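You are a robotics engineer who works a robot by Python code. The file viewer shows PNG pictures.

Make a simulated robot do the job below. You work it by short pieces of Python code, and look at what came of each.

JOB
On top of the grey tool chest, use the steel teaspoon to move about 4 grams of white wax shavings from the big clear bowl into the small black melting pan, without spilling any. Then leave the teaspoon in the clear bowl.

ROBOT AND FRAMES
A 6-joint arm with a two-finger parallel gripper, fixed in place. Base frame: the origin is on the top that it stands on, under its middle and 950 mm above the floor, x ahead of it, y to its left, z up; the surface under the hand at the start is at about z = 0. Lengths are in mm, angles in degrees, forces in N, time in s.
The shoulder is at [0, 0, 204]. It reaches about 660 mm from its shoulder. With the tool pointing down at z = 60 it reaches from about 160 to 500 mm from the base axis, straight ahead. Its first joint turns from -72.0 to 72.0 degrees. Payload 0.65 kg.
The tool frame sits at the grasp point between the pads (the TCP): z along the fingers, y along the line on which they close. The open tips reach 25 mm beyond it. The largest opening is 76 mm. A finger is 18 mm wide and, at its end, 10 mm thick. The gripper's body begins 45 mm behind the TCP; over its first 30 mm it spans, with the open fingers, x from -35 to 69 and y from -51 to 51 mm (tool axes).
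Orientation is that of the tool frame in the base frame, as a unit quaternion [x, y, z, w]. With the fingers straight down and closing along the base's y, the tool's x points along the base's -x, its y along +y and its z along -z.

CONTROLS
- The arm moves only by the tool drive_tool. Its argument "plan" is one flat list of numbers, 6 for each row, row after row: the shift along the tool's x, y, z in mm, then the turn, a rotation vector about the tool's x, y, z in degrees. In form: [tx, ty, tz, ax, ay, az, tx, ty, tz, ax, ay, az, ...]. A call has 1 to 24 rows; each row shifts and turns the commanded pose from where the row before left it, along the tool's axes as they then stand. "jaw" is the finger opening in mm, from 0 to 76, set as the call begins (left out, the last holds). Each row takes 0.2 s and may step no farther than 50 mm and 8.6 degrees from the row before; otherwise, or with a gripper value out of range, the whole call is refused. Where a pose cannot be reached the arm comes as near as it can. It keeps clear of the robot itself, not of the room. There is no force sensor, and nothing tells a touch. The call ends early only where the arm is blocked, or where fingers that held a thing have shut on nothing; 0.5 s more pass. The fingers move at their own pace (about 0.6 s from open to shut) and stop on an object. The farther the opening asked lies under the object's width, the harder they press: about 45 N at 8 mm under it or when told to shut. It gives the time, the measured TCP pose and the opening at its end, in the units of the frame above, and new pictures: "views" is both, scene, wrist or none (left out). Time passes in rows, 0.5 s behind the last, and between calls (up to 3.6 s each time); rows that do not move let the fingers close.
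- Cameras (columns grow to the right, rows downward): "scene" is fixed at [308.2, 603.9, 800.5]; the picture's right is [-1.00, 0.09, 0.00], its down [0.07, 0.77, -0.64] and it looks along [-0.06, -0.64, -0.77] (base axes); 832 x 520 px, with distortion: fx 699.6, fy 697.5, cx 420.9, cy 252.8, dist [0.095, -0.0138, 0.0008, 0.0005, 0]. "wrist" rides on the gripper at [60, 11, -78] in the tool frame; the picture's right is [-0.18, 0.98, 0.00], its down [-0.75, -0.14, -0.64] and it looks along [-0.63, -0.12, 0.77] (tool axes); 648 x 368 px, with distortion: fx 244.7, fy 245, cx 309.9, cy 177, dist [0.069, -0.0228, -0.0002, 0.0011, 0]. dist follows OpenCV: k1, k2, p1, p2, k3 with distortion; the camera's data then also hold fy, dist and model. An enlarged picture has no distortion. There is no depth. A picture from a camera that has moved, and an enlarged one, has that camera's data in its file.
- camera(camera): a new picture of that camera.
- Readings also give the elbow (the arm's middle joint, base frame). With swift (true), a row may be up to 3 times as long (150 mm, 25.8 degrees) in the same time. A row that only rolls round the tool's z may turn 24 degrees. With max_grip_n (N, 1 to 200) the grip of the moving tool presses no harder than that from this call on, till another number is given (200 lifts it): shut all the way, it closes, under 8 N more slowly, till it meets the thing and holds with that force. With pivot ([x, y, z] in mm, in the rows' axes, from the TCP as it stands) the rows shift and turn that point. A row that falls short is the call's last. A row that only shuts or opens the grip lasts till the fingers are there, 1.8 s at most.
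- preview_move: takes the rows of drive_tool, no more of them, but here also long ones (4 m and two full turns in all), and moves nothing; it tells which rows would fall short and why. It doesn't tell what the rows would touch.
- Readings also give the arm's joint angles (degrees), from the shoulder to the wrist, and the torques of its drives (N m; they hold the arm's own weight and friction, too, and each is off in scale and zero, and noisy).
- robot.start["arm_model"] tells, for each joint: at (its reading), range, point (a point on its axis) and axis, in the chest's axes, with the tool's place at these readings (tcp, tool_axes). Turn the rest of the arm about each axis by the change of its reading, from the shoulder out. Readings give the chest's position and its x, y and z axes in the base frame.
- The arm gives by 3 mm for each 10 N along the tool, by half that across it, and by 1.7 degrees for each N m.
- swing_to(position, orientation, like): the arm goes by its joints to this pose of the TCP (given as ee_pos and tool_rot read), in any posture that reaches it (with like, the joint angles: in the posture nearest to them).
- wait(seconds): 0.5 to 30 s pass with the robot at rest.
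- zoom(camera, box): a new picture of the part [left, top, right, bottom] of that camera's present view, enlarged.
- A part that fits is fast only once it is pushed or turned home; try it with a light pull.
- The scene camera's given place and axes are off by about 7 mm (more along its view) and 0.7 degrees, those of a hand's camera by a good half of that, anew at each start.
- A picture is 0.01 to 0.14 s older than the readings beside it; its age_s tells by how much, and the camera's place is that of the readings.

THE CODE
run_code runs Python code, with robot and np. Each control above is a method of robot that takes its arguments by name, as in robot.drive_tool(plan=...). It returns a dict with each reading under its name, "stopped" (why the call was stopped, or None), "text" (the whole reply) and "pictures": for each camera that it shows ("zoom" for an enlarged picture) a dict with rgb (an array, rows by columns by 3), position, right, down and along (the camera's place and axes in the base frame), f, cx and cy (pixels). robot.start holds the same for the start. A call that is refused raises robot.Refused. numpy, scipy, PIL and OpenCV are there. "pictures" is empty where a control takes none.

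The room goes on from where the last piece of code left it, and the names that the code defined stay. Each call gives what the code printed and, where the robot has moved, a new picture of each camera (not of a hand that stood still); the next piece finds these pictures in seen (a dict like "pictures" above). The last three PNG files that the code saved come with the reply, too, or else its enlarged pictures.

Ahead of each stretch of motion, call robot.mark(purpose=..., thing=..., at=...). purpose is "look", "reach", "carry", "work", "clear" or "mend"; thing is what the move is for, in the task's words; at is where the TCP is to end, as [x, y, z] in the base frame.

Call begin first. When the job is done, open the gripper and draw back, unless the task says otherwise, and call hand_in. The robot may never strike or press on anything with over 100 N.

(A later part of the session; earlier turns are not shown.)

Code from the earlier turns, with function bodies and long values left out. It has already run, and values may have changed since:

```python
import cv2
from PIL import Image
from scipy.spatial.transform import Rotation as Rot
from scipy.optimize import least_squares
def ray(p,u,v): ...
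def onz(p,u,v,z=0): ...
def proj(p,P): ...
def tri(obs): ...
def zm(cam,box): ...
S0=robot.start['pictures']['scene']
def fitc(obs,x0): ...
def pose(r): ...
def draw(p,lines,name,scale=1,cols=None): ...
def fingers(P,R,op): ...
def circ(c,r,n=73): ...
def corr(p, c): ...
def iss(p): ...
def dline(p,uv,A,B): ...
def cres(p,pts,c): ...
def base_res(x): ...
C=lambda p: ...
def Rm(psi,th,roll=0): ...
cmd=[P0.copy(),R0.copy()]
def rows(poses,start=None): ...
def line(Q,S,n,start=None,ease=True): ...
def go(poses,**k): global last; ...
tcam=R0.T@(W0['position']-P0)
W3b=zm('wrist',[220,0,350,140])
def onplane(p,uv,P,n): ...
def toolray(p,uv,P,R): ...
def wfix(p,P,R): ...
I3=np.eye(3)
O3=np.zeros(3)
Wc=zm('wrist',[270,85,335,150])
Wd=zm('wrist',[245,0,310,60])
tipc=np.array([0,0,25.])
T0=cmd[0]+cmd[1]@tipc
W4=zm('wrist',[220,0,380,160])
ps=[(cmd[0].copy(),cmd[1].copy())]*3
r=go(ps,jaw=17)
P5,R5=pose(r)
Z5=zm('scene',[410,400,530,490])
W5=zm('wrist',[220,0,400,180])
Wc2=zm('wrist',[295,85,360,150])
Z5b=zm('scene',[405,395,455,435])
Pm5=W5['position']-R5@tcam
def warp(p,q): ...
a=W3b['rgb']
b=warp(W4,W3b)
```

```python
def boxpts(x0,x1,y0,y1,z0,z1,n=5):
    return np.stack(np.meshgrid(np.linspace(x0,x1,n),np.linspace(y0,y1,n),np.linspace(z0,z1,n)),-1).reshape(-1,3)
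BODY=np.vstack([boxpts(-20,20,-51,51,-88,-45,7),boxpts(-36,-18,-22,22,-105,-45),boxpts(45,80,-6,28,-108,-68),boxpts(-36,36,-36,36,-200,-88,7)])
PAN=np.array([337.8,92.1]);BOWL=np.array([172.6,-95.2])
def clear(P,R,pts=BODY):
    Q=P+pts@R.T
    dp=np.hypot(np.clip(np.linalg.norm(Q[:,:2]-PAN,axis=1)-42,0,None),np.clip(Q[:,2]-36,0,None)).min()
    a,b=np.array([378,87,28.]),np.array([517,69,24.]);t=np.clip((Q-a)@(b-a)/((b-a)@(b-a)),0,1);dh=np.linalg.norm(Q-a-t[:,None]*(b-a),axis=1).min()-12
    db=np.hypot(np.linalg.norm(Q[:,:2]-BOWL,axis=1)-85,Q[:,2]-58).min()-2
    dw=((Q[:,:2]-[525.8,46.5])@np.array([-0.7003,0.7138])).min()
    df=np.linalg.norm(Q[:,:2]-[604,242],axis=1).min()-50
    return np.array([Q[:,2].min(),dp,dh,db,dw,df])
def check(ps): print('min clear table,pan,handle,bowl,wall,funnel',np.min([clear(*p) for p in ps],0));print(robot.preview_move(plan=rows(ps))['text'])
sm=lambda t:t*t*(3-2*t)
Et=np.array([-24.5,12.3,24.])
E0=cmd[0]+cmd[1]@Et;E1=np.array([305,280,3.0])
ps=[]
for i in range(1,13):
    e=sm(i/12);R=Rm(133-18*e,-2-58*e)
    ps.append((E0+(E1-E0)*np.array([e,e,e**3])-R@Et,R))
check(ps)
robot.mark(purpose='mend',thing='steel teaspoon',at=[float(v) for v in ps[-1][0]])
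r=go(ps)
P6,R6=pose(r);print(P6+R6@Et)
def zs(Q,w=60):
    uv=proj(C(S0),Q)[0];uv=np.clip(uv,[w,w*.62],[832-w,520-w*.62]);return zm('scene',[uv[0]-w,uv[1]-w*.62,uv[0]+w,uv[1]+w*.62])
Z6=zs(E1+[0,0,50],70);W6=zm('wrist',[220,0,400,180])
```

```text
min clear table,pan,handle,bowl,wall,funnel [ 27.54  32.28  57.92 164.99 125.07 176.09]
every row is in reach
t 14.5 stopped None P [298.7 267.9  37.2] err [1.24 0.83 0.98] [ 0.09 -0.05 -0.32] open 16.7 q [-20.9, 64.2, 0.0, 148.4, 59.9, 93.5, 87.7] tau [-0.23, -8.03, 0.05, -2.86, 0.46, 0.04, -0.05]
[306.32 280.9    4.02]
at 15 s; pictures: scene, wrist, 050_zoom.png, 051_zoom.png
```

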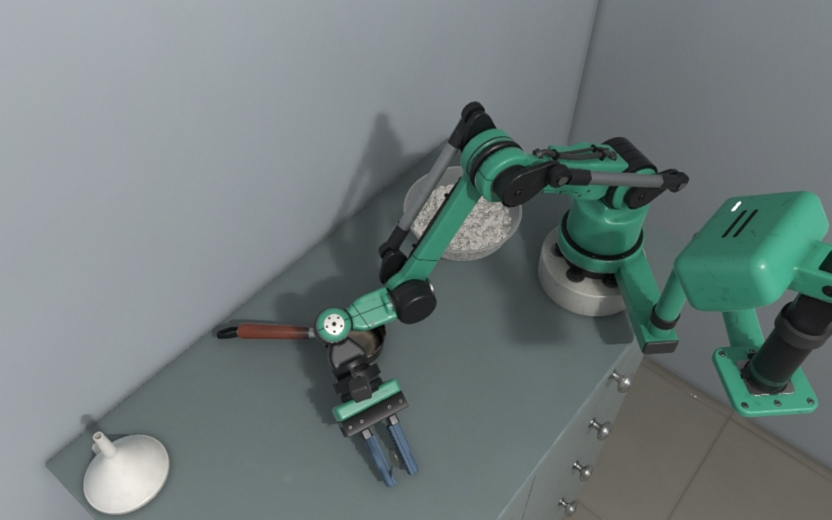

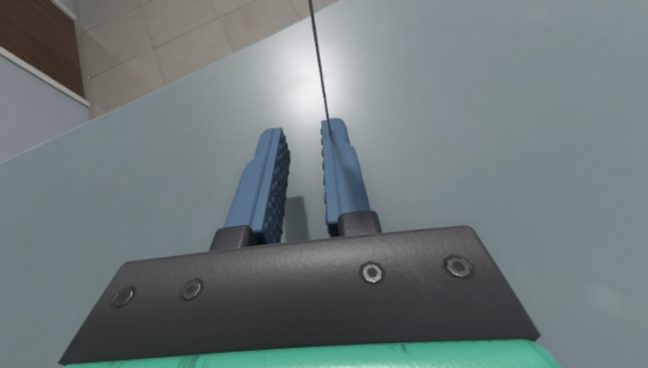

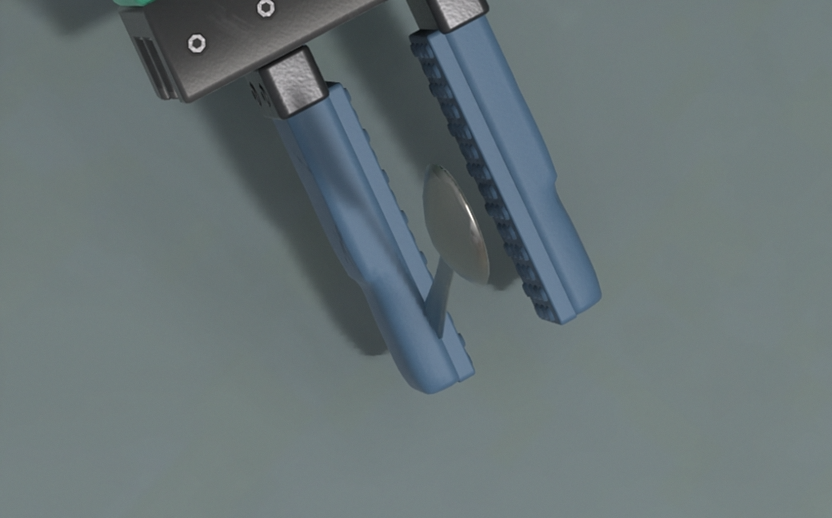

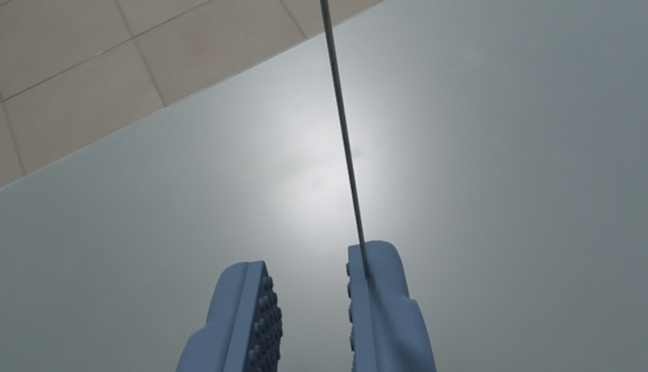

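```python
tau6=np.array(last['joint torques'])
d=cmd[1]@np.array([-1,0,0.1])
robot.mark(purpose='mend',thing='steel teaspoon',at=[float(v) for v in cmd[0]+9*d])
r=go(line(cmd[0]+9*d,cmd[1],4))
print(np.array(r['joint torques'])-tau6)
P7,R7=pose(r);print(P7+R7@Et)
Z7=zs(E1+[0,0,50],70);W7=zm('wrist',[220,0,400,180])
```

```text
t 15.5 stopped None P [300.  265.3  31.1] err [0.97 1.61 3.13] [ 0.02  0.39 -0.52] open 17.4 q [-20.4, 65.8, 0.0, 149.4, 60.3, 93.9, 87.2] tau [0.91, -5.7, -0.03, -1.19, -1.54, 0.21, 0.07]
[ 1.14  2.33 -0.08  1.67 -2.    0.17  0.12]
[307.61 278.58  -1.96]
at 16 s; pictures: scene, wrist, 054_zoom.png, 055_zoom.png
```

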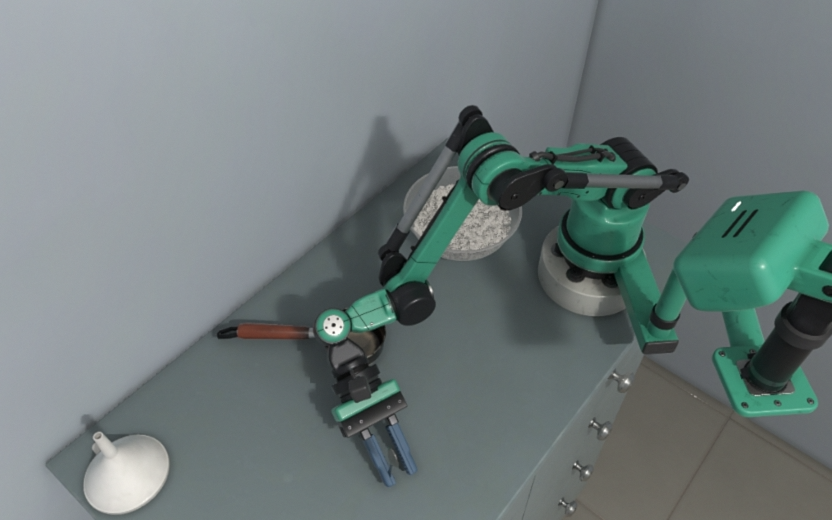

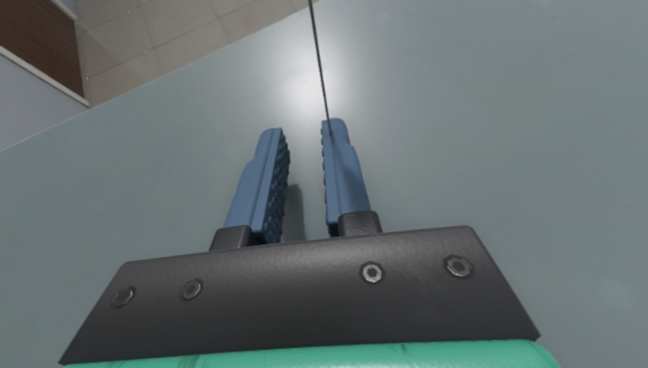

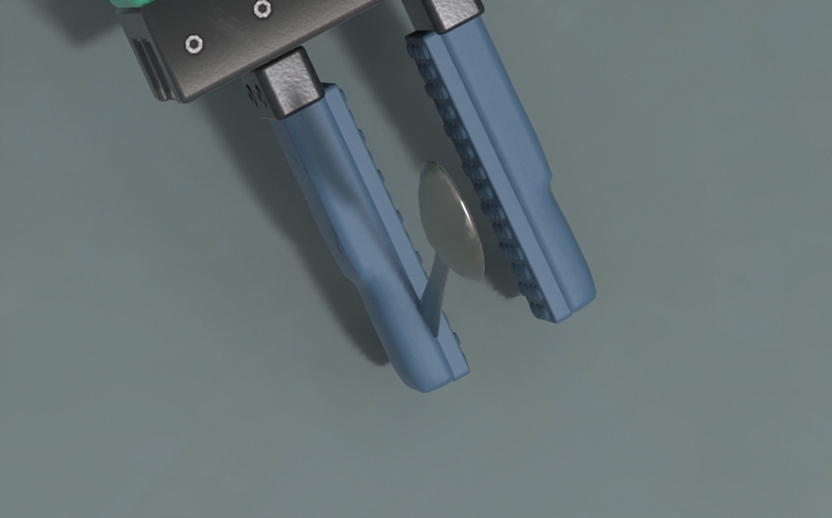

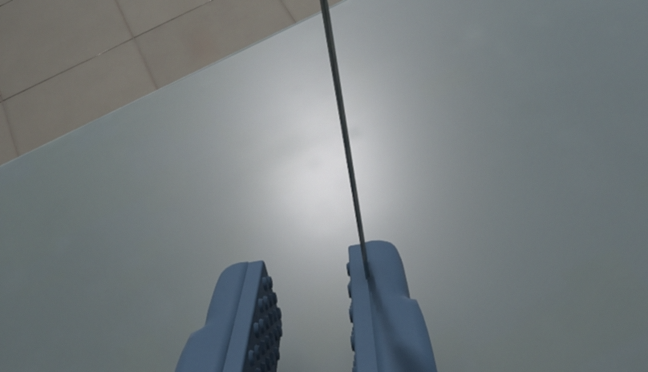

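```python
def shift(A,B,box):
    l,t,r_,b_=box
    a,b=[cv2.GaussianBlur(cv2.cvtColor(p['rgb'],cv2.COLOR_RGB2GRAY).astype(np.float32),(0,0),1.0)[t:b_,l:r_] for p in (A,B)]
    M=np.eye(2,3,dtype=np.float32)
    try: return cv2.findTransformECC(a,b,M,cv2.MOTION_TRANSLATION)[1][:,2]
    except Exception as e: return None
print('spoon',shift(Z6,Z7,(415,152,470,200)),'finger',shift(Z6,Z7,(395,350,485,400)))
d=cmd[1]@np.array([-1,0,0.15])
robot.mark(purpose='mend',thing='steel teaspoon',at=[float(v) for v in cmd[0]+4*d])
r=go(line(cmd[0]+4*d,cmd[1],3))
print(np.array(r['joint torques'])-tau6)
P8,R8=pose(r);print(P8+R8@Et)
Z8=zs(E1+[0,0,50],70);W8=zm('wrist',[220,0,400,180])
print('spoon',shift(Z6,Z8,(415,152,470,200)),'finger',shift(Z6,Z8,(395,350,485,400)))
```

```text
spoon [-4.12 -2.82] finger [-5.07 -1.61]
t 16.2 stopped None P [299.4 264.5  31.3] err [-0.26  2.15  7.09] [ 0.01  1.08 -0.78] open 17.4 q [-20.1, 66.3, 0.0, 149.6, 60.9, 94.2, 86.9] tau [2.42, -3.49, -0.03, -0.32, -3.76, 0.01, 0.2]
[ 2.65  4.54 -0.08  2.54 -4.22 -0.03  0.25]
[306.94 278.21  -1.6 ]
spoon [ -6.78 -13.54] finger [-5.94 -4.69]
at 16 s; pictures: scene, wrist, 058_zoom.png, 059_zoom.png
```

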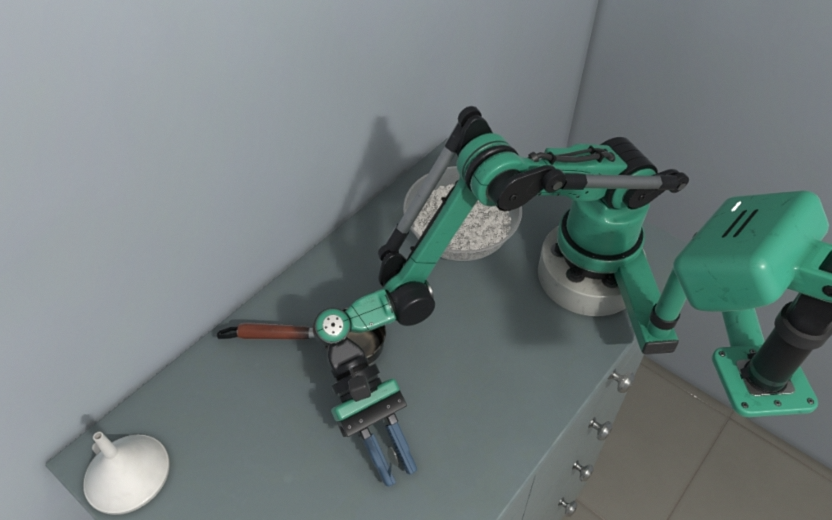

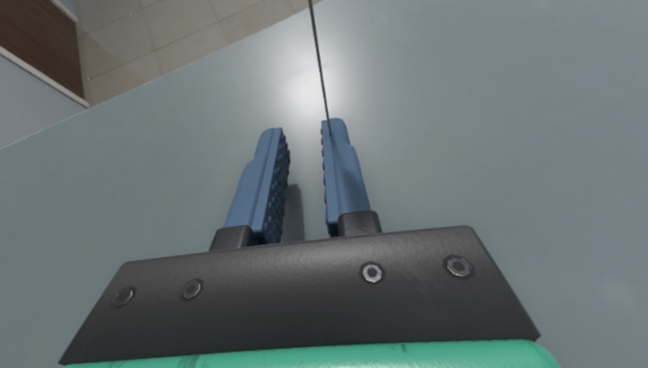

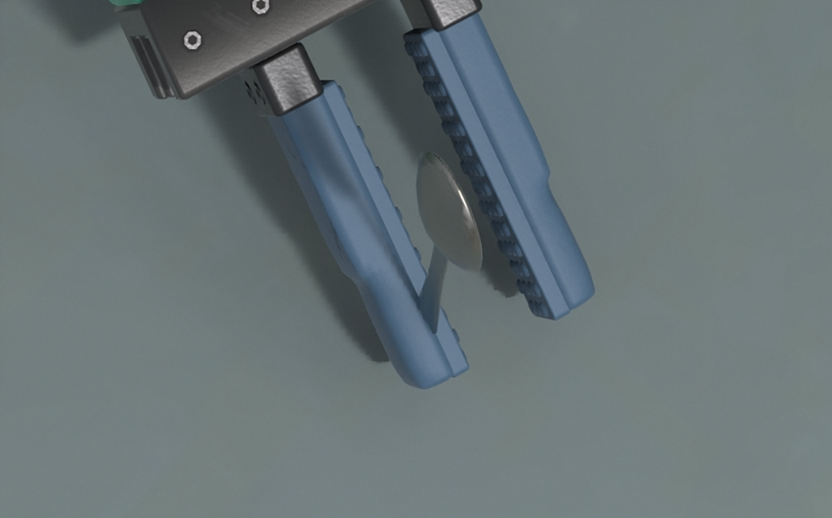

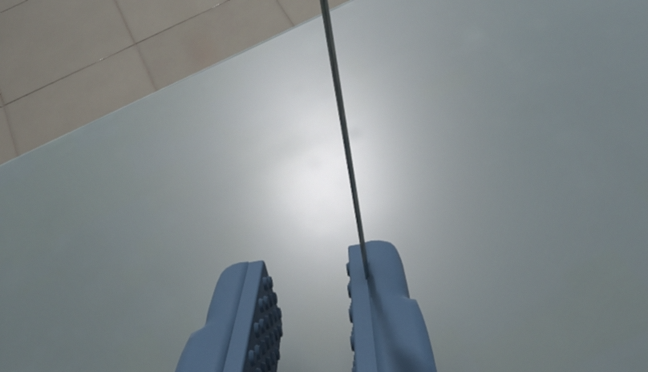

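```python
hd=np.array([np.cos(np.radians(115)),np.sin(np.radians(115)),0])
Q=cmd[0]-5*hd+[0,0,1.0]
robot.mark(purpose='mend',thing='steel teaspoon',at=[float(v) for v in Q])
r=go(line(Q,cmd[1],3))
print(np.array(r['joint torques'])-tau6)
P9,R9=pose(r);print(P9+R9@Et)
Z9=zs(E1+[0,0,50],70);W9=zm('wrist',[220,0,400,180])
print('spoon',shift(Z8,Z9,(405,122,470,200)),'finger',shift(Z8,Z9,(385,330,485,400)))
```

```text
t 17.1 stopped None P [301.  261.3  30.5] err [-0.77  3.48  5.29] [ 0.06  1.11 -0.87] open 17.1 q [-19.6, 66.6, 0.0, 149.6, 61.0, 94.7, 86.6] tau [3.08, -4.5, 0.02, -1.12, -3.48, -0.1, 0.2]
[ 3.31  3.53 -0.03  1.74 -3.94 -0.14  0.25]
[308.53 275.05  -2.39]
spoon [-20.41 -39.79] finger [ -7.83 -13.79]
at 17 s; pictures: scene, wrist, 062_zoom.png, 063_zoom.png
```

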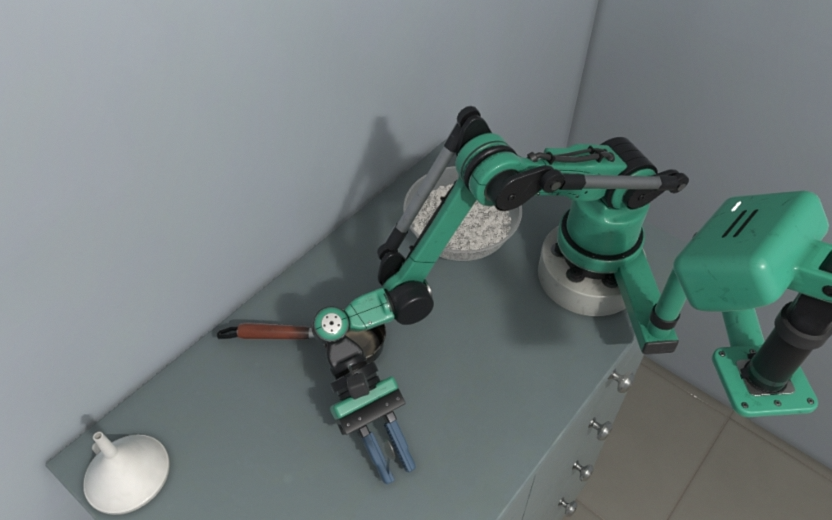

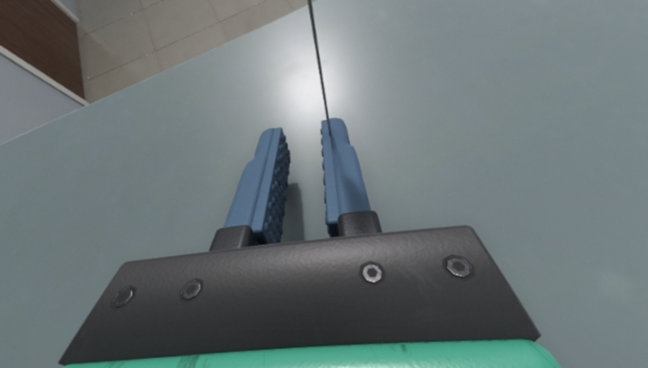

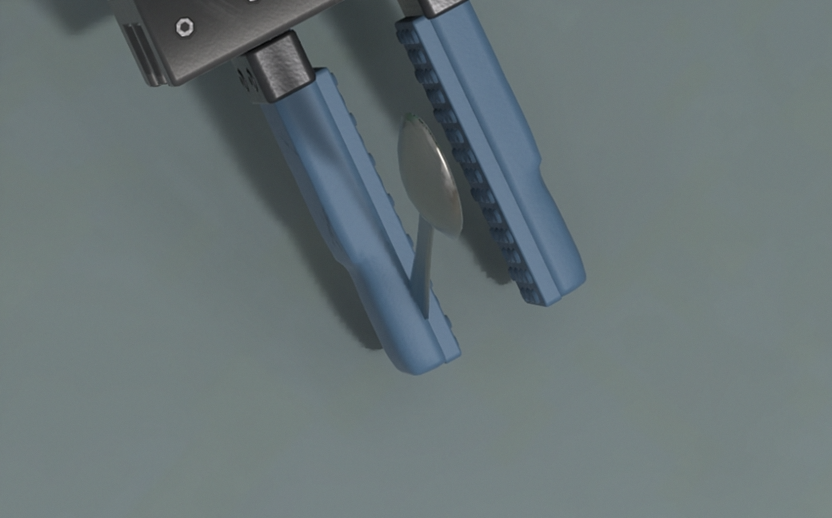

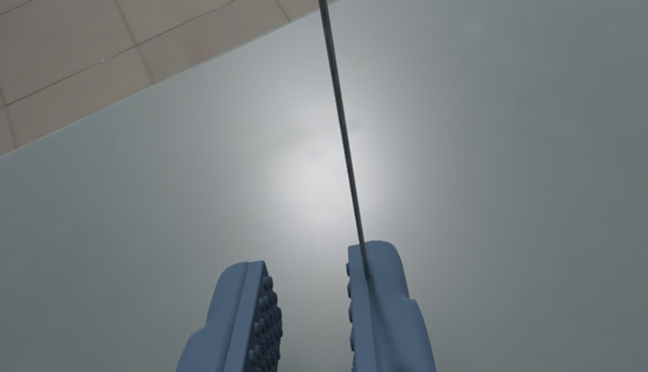

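```python
Q=cmd[0]+cmd[1]@np.array([-8,0,0])+[0,0,-2.0]
robot.mark(purpose='mend',thing='steel teaspoon',at=[float(v) for v in Q])
r=go(line(Q,cmd[1],6))
print(np.array(r['joint torques'])-tau6)
P10,R10=pose(r);print('corner',P10+R10@[-9,12,25])
Z10=zs(E1+[0,0,50],70);W10=zm('wrist',[220,0,400,180])
```

```text
t 18.8 stopped None P [302.9 254.6  25.3] err [-0.56  0.4   9.02] [-0.21  1.49 -1.06] open 17.1 q [-18.6, 68.4, 0.0, 150.2, 61.3, 95.6, 85.9] tau [1.23, -2.43, -0.01, 0.0, -4.71, -0.39, 0.32]
[ 1.46  5.6  -0.06  2.86 -5.17 -0.43  0.37]
corner [306.5  275.86   5.67]
at 19 s; pictures: scene, wrist, 066_zoom.png, 067_zoom.png
```

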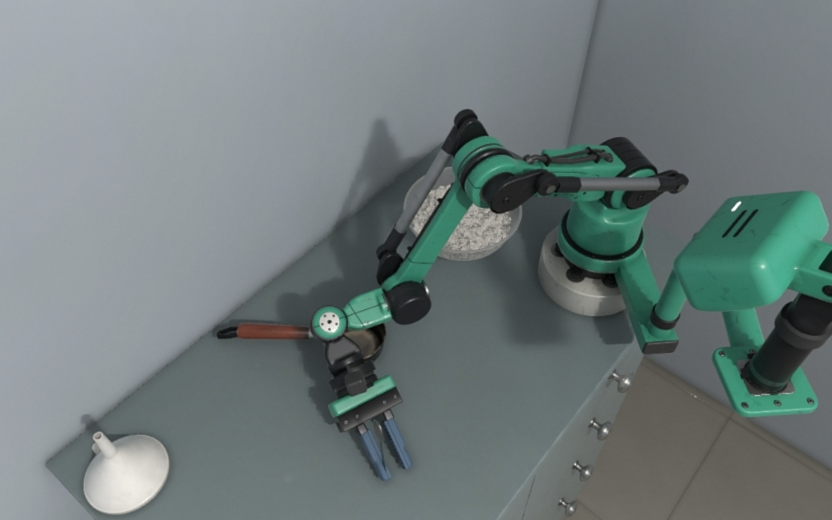

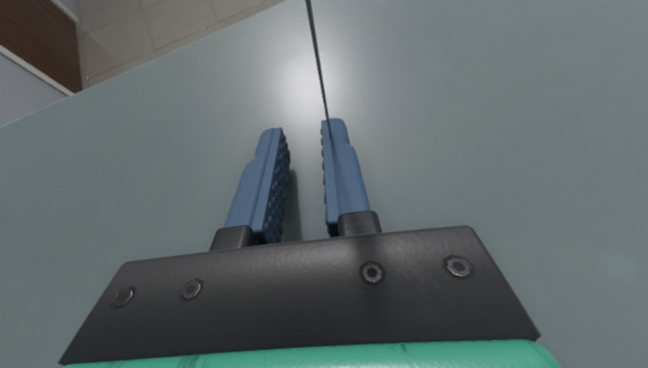

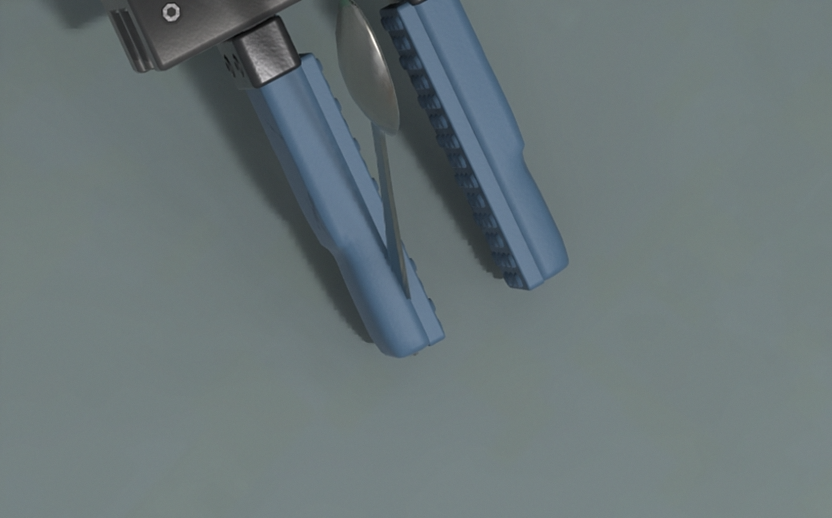

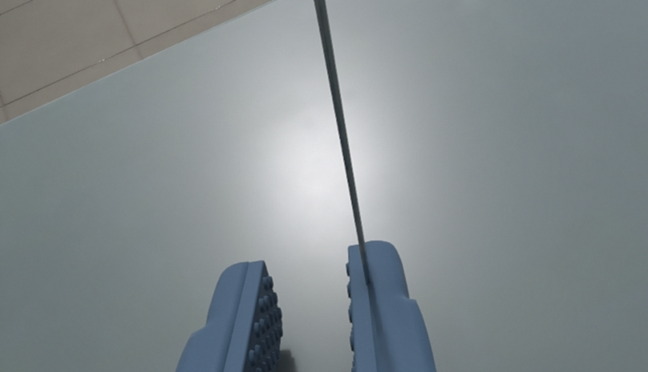

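```python
Z10b=zs(P10+R10@[50,12,-10],45);draw(Z10b,[],'a.png',1.5)
Wc3=zm('wrist',[295,85,360,150]);draw(Wc3,[],'b.png',2)
def inplane(Z,P,R,uvs,ref_uv,ref_t):
    p=C(Z);off=np.array(ref_uv)-proj(p,P+R@np.array(ref_t,float))[0]
    out=[]
    for uv in uvs: out.append(np.array(uv)-off)
    return p,out,off
def fitspoon(Z,P,R,tip,neck,ref):
    p,(tip,neck),off=inplane(Z,P,R,[tip,neck],ref,(9,8.5,25))
    def res(x):
        a=np.radians(x[2]);dv=np.array([np.cos(a),0,np.sin(a)]);E=np.array([x[0],12.5,x[1]])
        return list(proj(p,P+R@(E+123.5*dv+[0,x[3],0]))[0]-tip)+list(proj(p,P+R@(E+88*dv+[0,x[4],0]))[0]-neck)[:0]+[(P+R@E)[2]+1.5,x[4]]+[(x[1]+(9-x[0])*np.tan(a)-zc)*2]
    s=least_squares(res,[-20,24,-25,0,0]);return s.x,s.fun,off
zc=12.7
print(fitspoon(Z8,P8,R8,(436,180),(0,0),(468,369)))
zc=12.3
print(fitspoon(Z10,P10,R10,(352,15),(0,0),(444,337)))
```

```text
(array([-23.74,  25.16, -20.84,   1.84,   0.  ]), array([ 0., -0., -0.,  0.,  0.]), array([-8.95, -7.5 ]))
(array([-14.86,  29.27, -35.43,   0.61,   0.  ]), array([-0.,  0.,  0.,  0.,  0.]), array([-11.57,  -2.46]))
at 19 s; pictures: a.png, b.png
```

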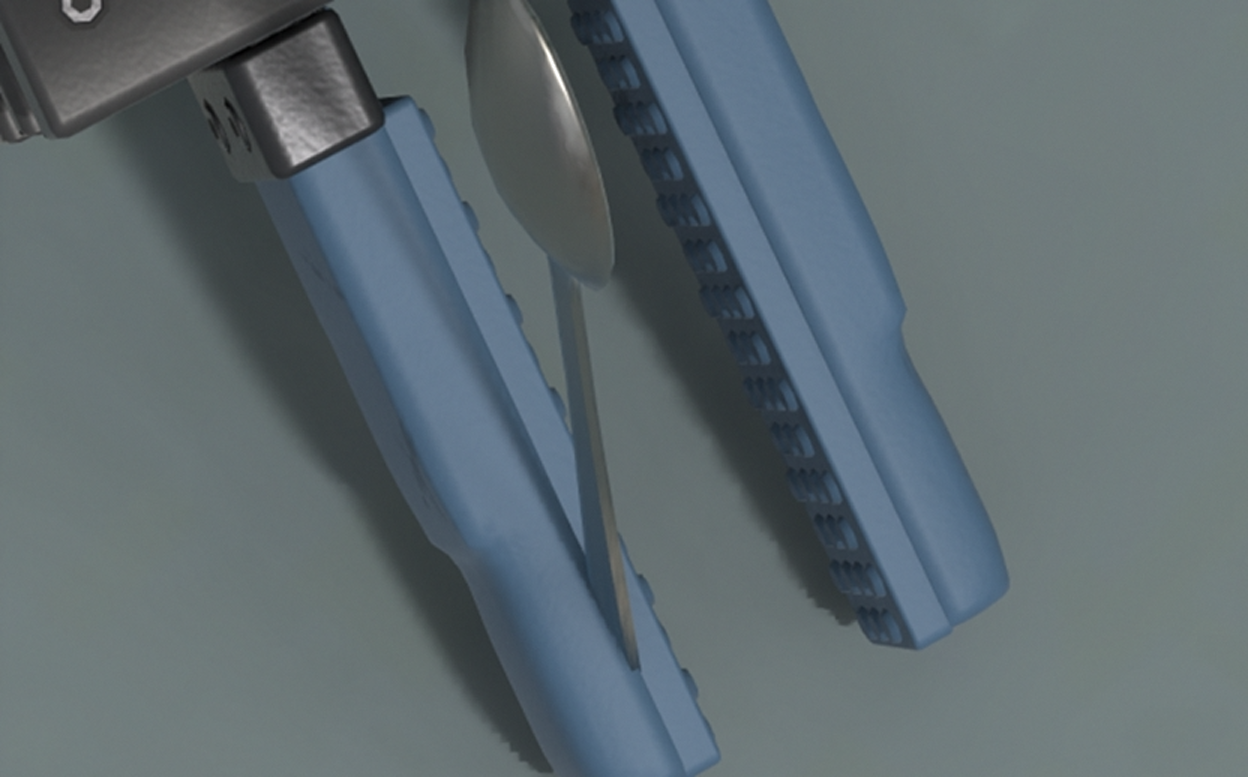

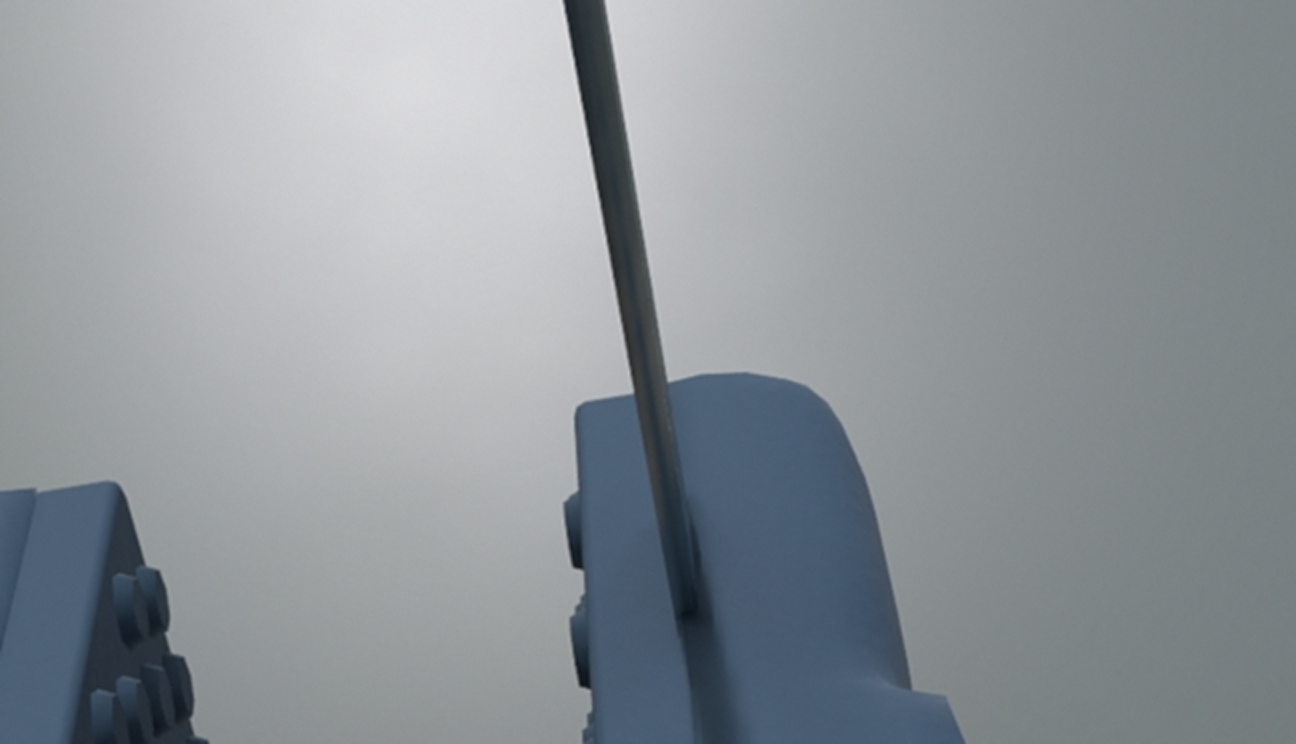

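```python
Q=cmd[0]+[0,0,-5.0]+0.8*hd
robot.mark(purpose='mend',thing='steel teaspoon',at=[float(v) for v in Q])
r=go(line(Q,cmd[1],5))
print(np.array(r['joint torques'])-tau6)
P11,R11=pose(r);print('corner',P11+R11@[-9,12,25])
Z11=zs(E1+[0,-12,50],70);W11=zm('wrist',[220,0,400,180])
```

```text
t 20.1 stopped None P [304.3 255.1  20.3] err [1.18 0.18 9.02] [-0.38  1.12 -0.94] open 16.6 q [-18.6, 69.3, 0.0, 150.6, 61.0, 95.3, 86.0] tau [-1.7, -2.37, 0.01, -0.17, -3.93, -0.62, 0.25]
[-1.47  5.66 -0.04  2.69 -4.39 -0.66  0.3 ]
corner [308.03 276.23   0.56]
at 20 s; pictures: scene, wrist, 072_zoom.png, 073_zoom.png
```

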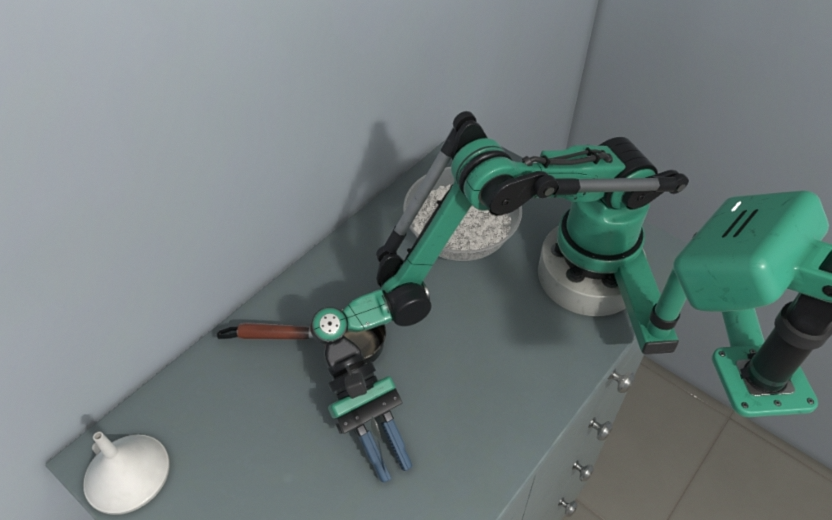

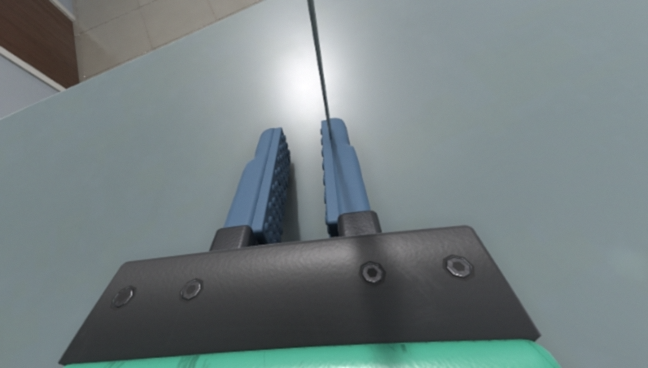

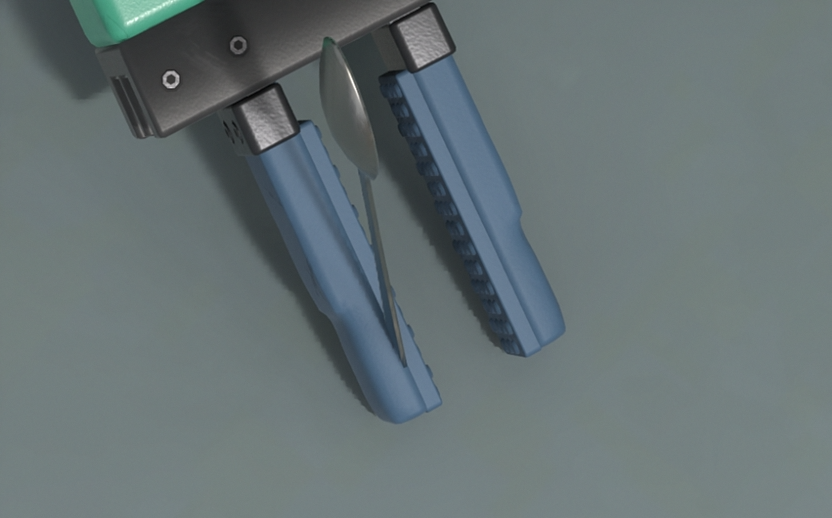

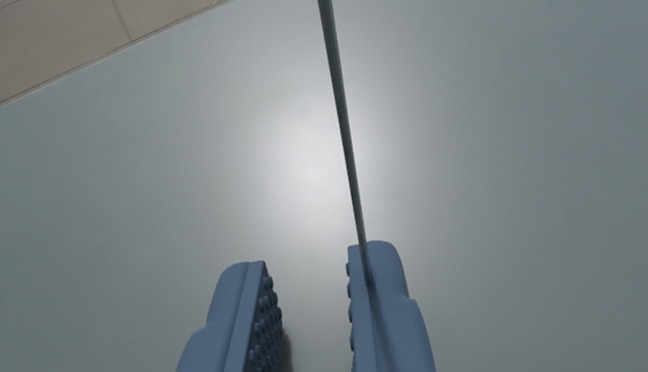

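```python
Rz=lambda a:Rot.from_euler('z',a,degrees=True).as_matrix()
Rx=lambda a:Rot.from_euler('x',a,degrees=True).as_matrix()
Ry=lambda a:Rot.from_euler('y',a,degrees=True).as_matrix()
Roff=Ry(90)
def fk(q):
    q1,q2,q3,q4,q5,q6=q;s=np.sin;c=np.cos;a2,a3=np.radians([q2,q3])
    Wc_=Rz(-q1)@np.array([200*s(a2)+200*s(a3)+100,0,203+200*c(a2)+200*c(a3)])
    R=Rz(-q1)@Rx(q4)@Ry(q5)@Rx(q6)@Roff
    return Wc_+166*R[:,2],R
def ik(P,R):
    Wc_=P-166*R[:,2];az=np.degrees(np.arctan2(Wc_[1],Wc_[0]));a=np.hypot(*Wc_[:2])-100;b=Wc_[2]-203
    m=np.degrees(np.arctan2(a,b));h=np.degrees(np.arccos(np.hypot(a,b)/400))
    e=Rot.from_matrix(Rz(-az)@R@Roff.T).as_euler('XYX',degrees=True)
    return np.array([-az,m-h,m+h,*e])
print(ik(P11,R11),last['joint angles'])
Tt=np.array([92,13,-46.])
mo=np.array([np.cos(np.radians(133.6)),np.sin(np.radians(133.6)),0]);Ed=np.array([175,317.1,0])
Rh=Rm(-46.4,78);Ph=Ed+10*mo+[0,0,15]-Rh@Tt
qh=ik(Ph,Rh);print(qh)
Pl=cmd[0]+[0,0,22];q0=ik(Pl,cmd[1])
qm=(q0+qh)/2
ps=[(cmd[0]+[0,0,8],cmd[1]),(Pl,cmd[1])]
for i in range(1,14):
    t=i/13; ps.append(fk(q0+(qm-q0)*t))
check(ps);print([round((P+R@Tt)[2]) for P,R in ps])
robot.mark(purpose='mend',thing='steel teaspoon',at=[float(v) for v in Ph])
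r=go(ps)
P12,R12=pose(r)
Z12=zs(P12+R12@[40,12,-35],110)
draw(C(Z12),fingers(P12,R12,17)+[[P12+R12@[-9,12.5,25],P12+R12@Tt]],'a.png',1.5)
```

```text
[-18.62  68.99 150.59  60.99  95.21  85.97] [-18.6, 69.3, 0.0, 150.6, 61.0, 95.3, 86.0]
[-46.91  58.04 153.47  77.98  86.77 -89.31]
min clear table,pan,handle,bowl,wall,funnel [ 10.6   11.26  36.47 156.82 112.44 167.68]
every row is in reach
[122, 136, 139, 141, 142, 141, 139, 136, 132, 127, 121, 115, 107, 99, 91]
t 23.5 stopped None P [225.2 330.7  65.3] err [-0.69  0.07  1.85] [-0.04 -0.07 -0.28] open 17.1 q [-33.0, 61.2, 0.0, 151.2, 68.9, 91.0, -1.4] tau [0.1, -8.1, 0.02, -2.67, 0.58, 0.09, 0.04]
at 23 s; pictures: scene, wrist, a.png
```

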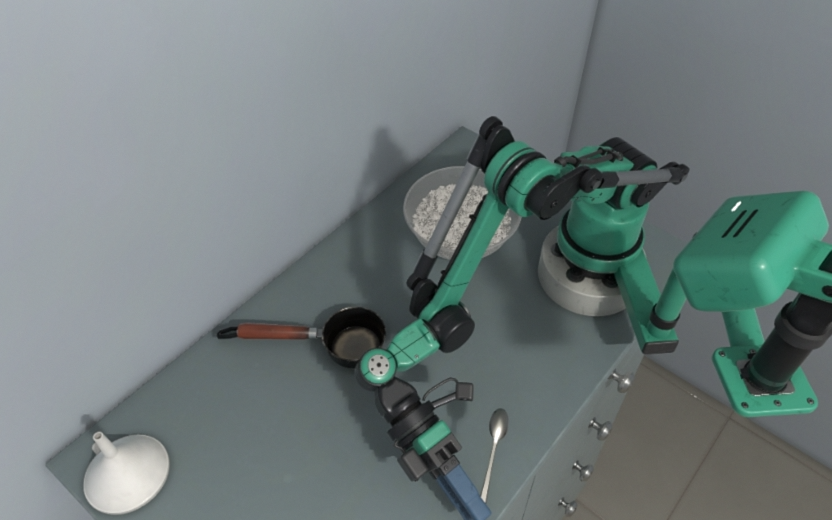

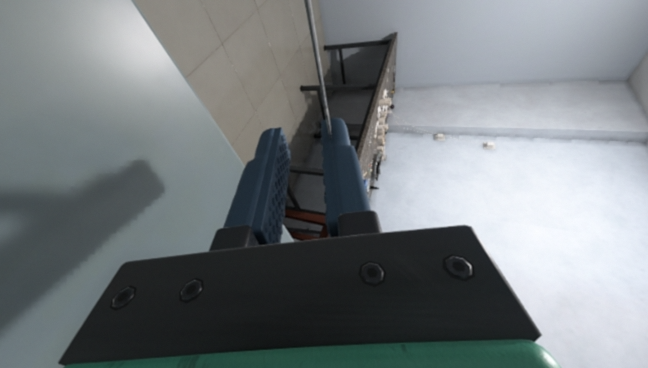

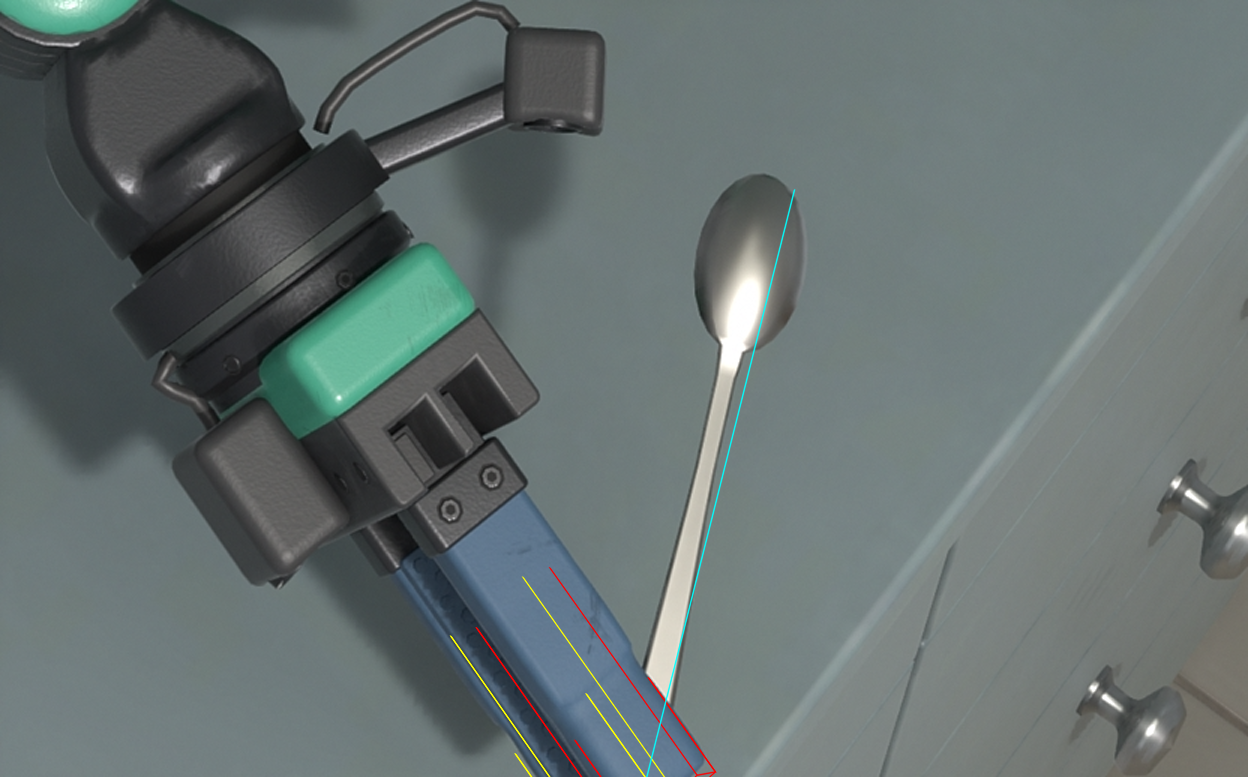

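```python
Pq=(P12+seen['wrist']['position']-R12@tcam)/2
for n,uv,y in [('tip',(768,175),13),('neck',(733,348),13),('h1',(646,672),12.5),('h2',(671,707),12.5),('bowl in',(696,255),13),('housing',(603,133),22),('housing2',(604,40),22),('fingercorner',(708,762),17)]:
    Q=onplane(C(Z12),np.array(uv)/1.5,Pq+R12[:,1]*y,R12[:,1]);print(n,R12.T@(Q-Pq))
for p,uvs in [(W6,[(0,189),(200,91),(383,0)]),(W11,[(0,107),(232,0)]),(W10,[(0,126),(275,0)]),(seen['wrist'],[(133,0),(190,84),(245,166)]),(Z12,[(745/1.5,772/1.5),(1000/1.5,432/1.5),(1240/1.5,120/1.5),(760/1.5,772/1.5),(1014/1.5,434/1.5)])]:
    for uv in uvs:
        Q=onz(C(p),*uv,0);print(Q,round((Q-Ed)@mo,1))
```

```text
tip [ 91.31  13.   -50.72]
neck [ 64.23  13.   -29.62]
h1 [13.11 12.5   5.35]
h2 [13.13 12.5  12.9 ]
bowl in [ 69.33  13.   -47.36]
housing [ 65.1   22.   -76.39]
housing2 [ 76.6   22.   -90.17]
fingercorner [11.36 17.   23.71]
[163.68 303.96   0.  ] -1.7
[217.2  356.81   0.  ] -0.4
[266.3  406.07   0.  ] 1.5
[173.8  312.06   0.  ] -2.8
[231.43 368.74   0.  ] -1.5
[167.62 309.     0.  ] -0.8
[238.59 379.09   0.  ] 1.0
[169.43 311.44   0.  ] -0.3
[193.17 335.57   0.  ] 0.8
[235.58 378.23   0.  ] 2.5
[184.8  326.05   0.  ] -0.3
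[119.86 260.63   0.  ] -2.9
[ 52.05 193.77   0.  ] -4.5
[181.83 326.32   0.  ] 2.0
[117.02 261.33   0.  ] -0.4
at 23 s; pictures: none, as the robot has not moved
```

```python
Pv=np.array([-7,12.7,23.5]);al0=-37.5
def hook(th,al,gap,zc_):
    el=np.radians(th+al);a_,b_=17.5,10.3
    ex=np.hypot(a_*np.cos(el),b_*np.sin(el));dz=(a_*a_-b_*b_)*np.sin(el)*np.cos(el)/ex
    R=Rm(-46.4,th)
    piv=Ed+mo*(gap+ex+103.5*np.cos(el))+np.array([0,0,zc_+dz+103.5*np.sin(el)])
    return piv-R@Pv,R
Tt=np.array([89,13,-49.5])
Ha=hook(74,al0,10,14);Hb=hook(74,al0,4,-11.5)
q0=ik(*cmd);q1=ik(*Ha)
ps=[fk(q0+(q1-q0)*i/13) for i in range(1,14)]+line(*Hb,4,start=Ha)
BODY=np.vstack([boxpts(-18,18,-51,51,-80,-45,7),boxpts(-36,-18,-22,22,-85,-45),np.array([[x,y,z] for y in(-2,25) for x,z in[(76,-89),(64,-75),(63,-102),(50,-87),(60,-112)]]),boxpts(-32,32,-32,32,-195,-80,7)])
check(ps);print([(round((P+R@Tt-Ed)@mo),round((P+R@Tt)[2])) for P,R in ps])
robot.mark(purpose='mend',thing='steel teaspoon',at=[float(v) for v in Hb[0]])
r=go(ps);tau13=np.array(r['joint torques'])
Z13=zm('scene',[440,420,600,520])
```

```text
min clear table,pan,handle,bowl,wall,funnel [ -2.11  66.7  106.5  199.65 219.62 193.41]
every row is in reach
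[(-48, 83), (-45, 74), (-41, 65), (-37, 56), (-33, 48), (-29, 40), (-25, 33), (-20, 27), (-15, 21), (-9, 17), (-3, 13), (4, 11), (12, 10), (11, 6), (9, -3), (7, -12), (6, -16)]
t 27.3 stopped None P [131.9 383.1  57.1] err [1.51 0.74 1.05] [ 0.07  0.25 -0.06] open 17.1 q [-47.9, 65.3, 0.0, 156.8, 73.7, 85.9, -88.9] tau [-0.56, -8.15, 0.03, -2.08, 0.48, -0.06, 0.0]
at 27 s; pictures: scene, wrist, 081_zoom.png
```

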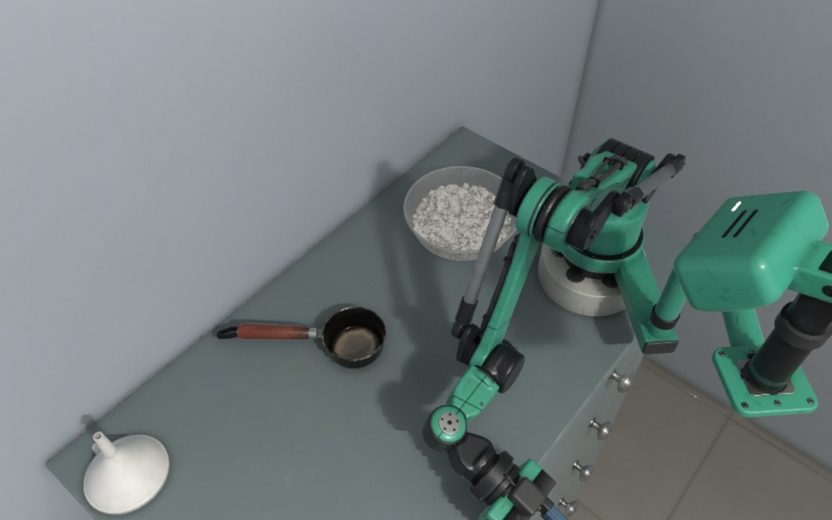

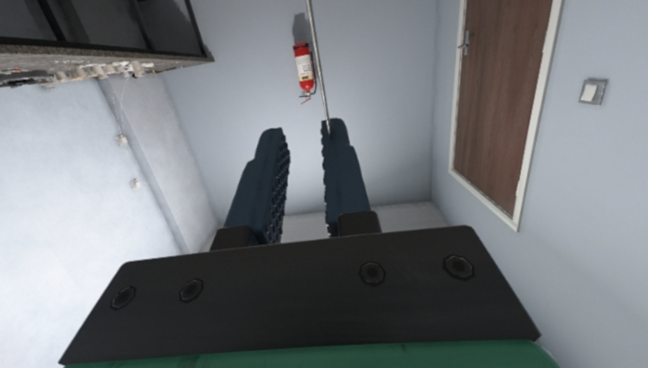

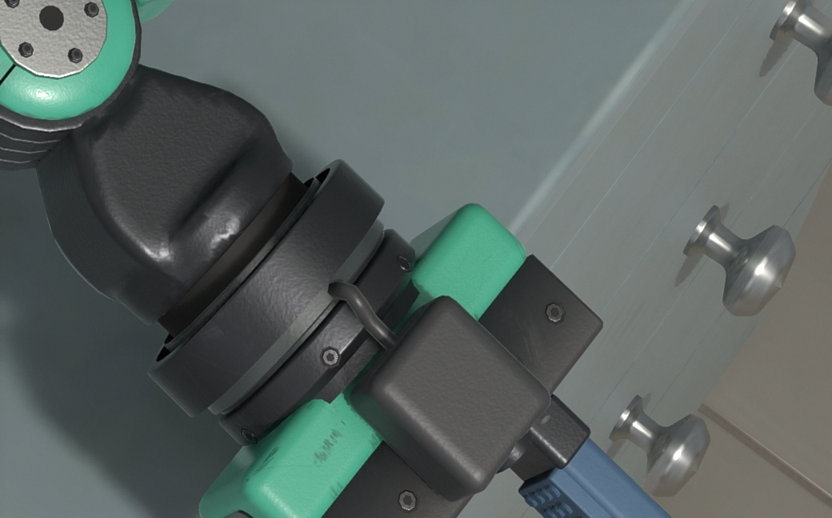

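```python
clear.__defaults__=(BODY,)
print(clear(*cmd))
W13=zm('wrist',[270,0,370,150])
ps=[hook(74,al0,1.5,-11.5),hook(74,al0,-1,-11.3)]+[hook(74,al0+2.5*i,-2,-11.3+0.35*i) for i in range(1,5)]
robot.mark(purpose='mend',thing='steel teaspoon',at=[float(v) for v in ps[-1][0]])
r=go(ps);print(np.array(r['joint torques'])-tau13)
W14=zm('wrist',[270,0,370,150])
Image.fromarray(np.hstack([W13['rgb'][:,200:450],W14['rgb'][:,200:450]])).resize((1250,930),Image.BICUBIC).save('a.png')
```

```text
[  7.53 123.72 183.2  235.01 319.93 265.74]
t 28.8 stopped None P [145.  370.4  73.8] err [1.42 1.89 1.82] [0.02 0.02 0.04] open 17.1 q [-45.0, 61.3, 0.0, 155.1, 74.2, 88.7, -89.7] tau [0.9, -8.17, 0.02, -2.64, 0.09, 0.03, -0.05]
[ 1.46 -0.02 -0.01 -0.56 -0.39  0.09 -0.05]
at 29 s; pictures: scene, wrist, a.png
```

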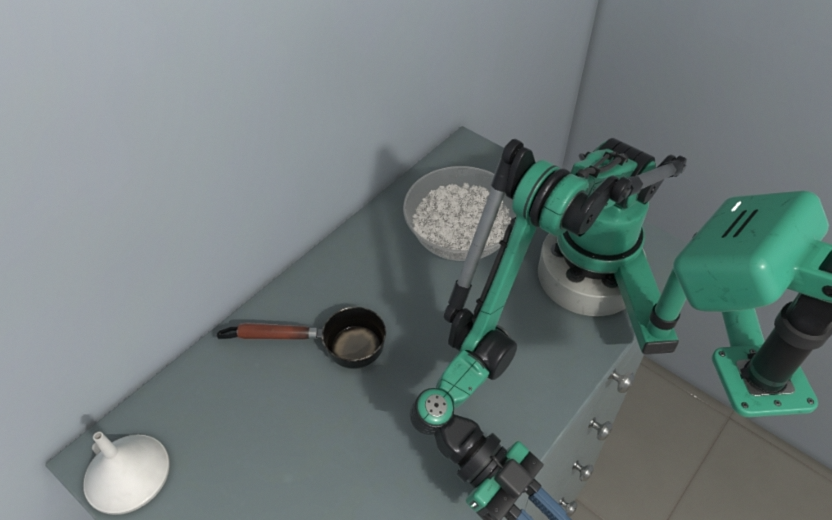

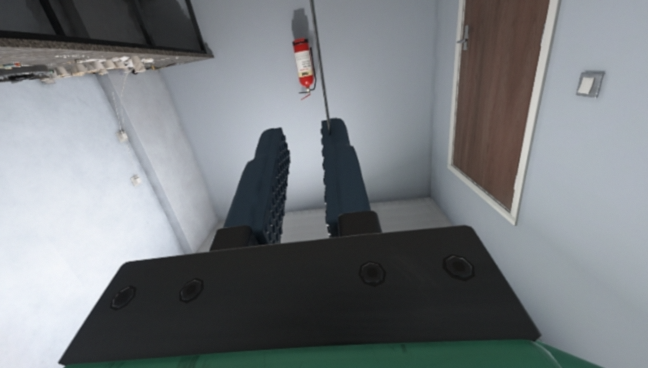

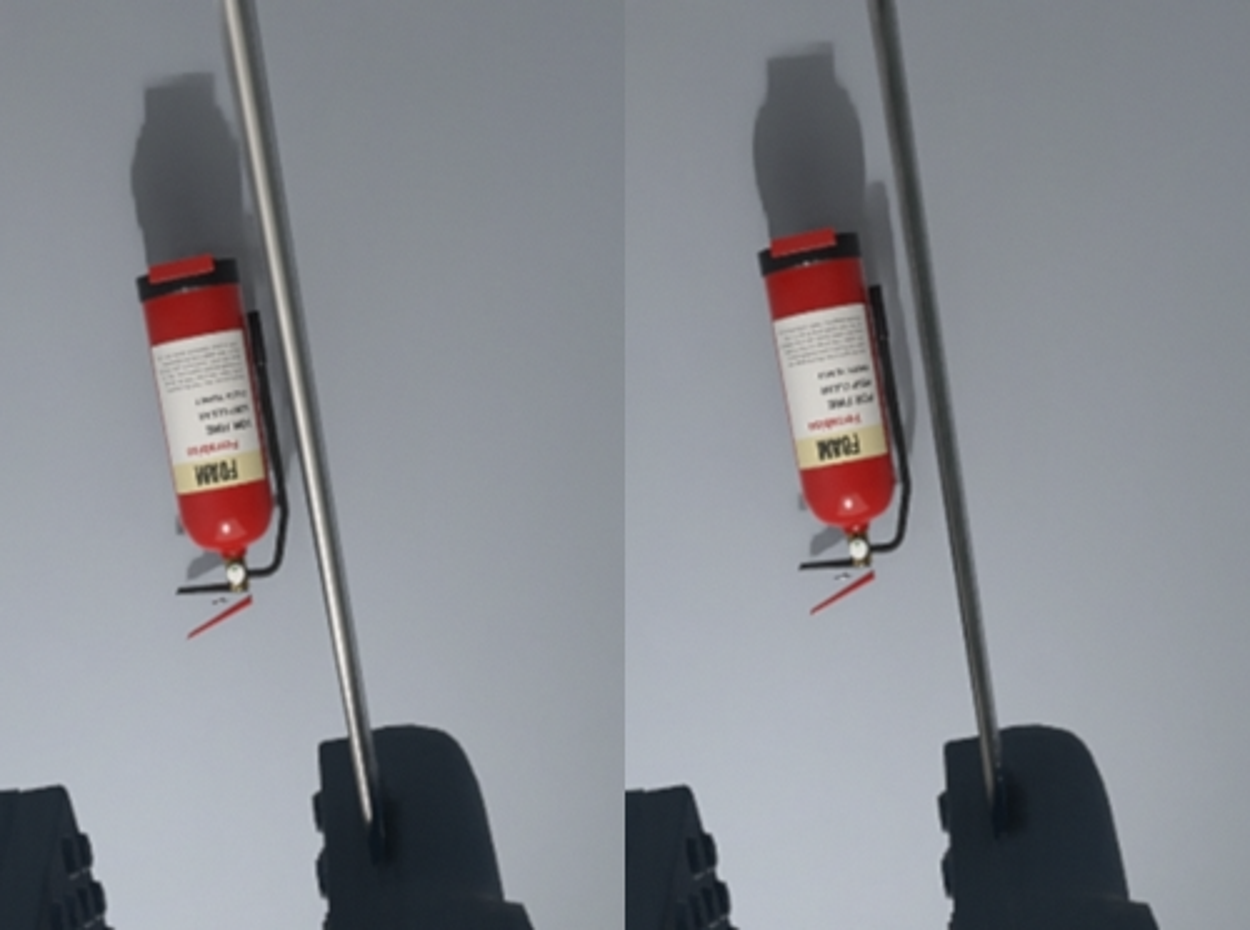

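```python
ps=[hook(74,al0+10+2.7*i,-2,-9.9+0.25*i) for i in range(1,7)]
robot.mark(purpose='mend',thing='steel teaspoon',at=[float(v) for v in ps[-1][0]])
r=go(ps);print(np.array(r['joint torques'])-tau13)
W15=zm('wrist',[270,0,370,150])
Image.fromarray(np.hstack([W14['rgb'][:,200:450],W15['rgb'][:,200:450]])).resize((1250,930),Image.BICUBIC).point(lambda v:int(255*(v/255)**0.5)).save('a.png')
wt=wfix(W15,O3,I3)
for v in (863,838,820,800,780):
    o,d=ray(wt,351,v/2.5);print(v,o+d*(9-o[0])/d[0])
```

```text
t 30.4 stopped None P [162.1 351.5  92.4] err [0.75 1.65 2.38] [-0.04 -0.   -0.05] open 17.1 q [-40.9, 56.5, 0.0, 152.4, 74.1, 92.6, -90.8] tau [0.46, -8.05, 0.04, -2.53, 0.2, 0.02, -0.05]
[ 1.02  0.1   0.01 -0.45 -0.28  0.08 -0.05]
863 [ 9.   12.38  5.75]
838 [ 9.   12.57  8.64]
820 [ 9.   12.71 10.8 ]
800 [ 9.   12.87 13.3 ]
780 [ 9.   13.04 15.89]
at 30 s; pictures: scene, wrist, a.png
```

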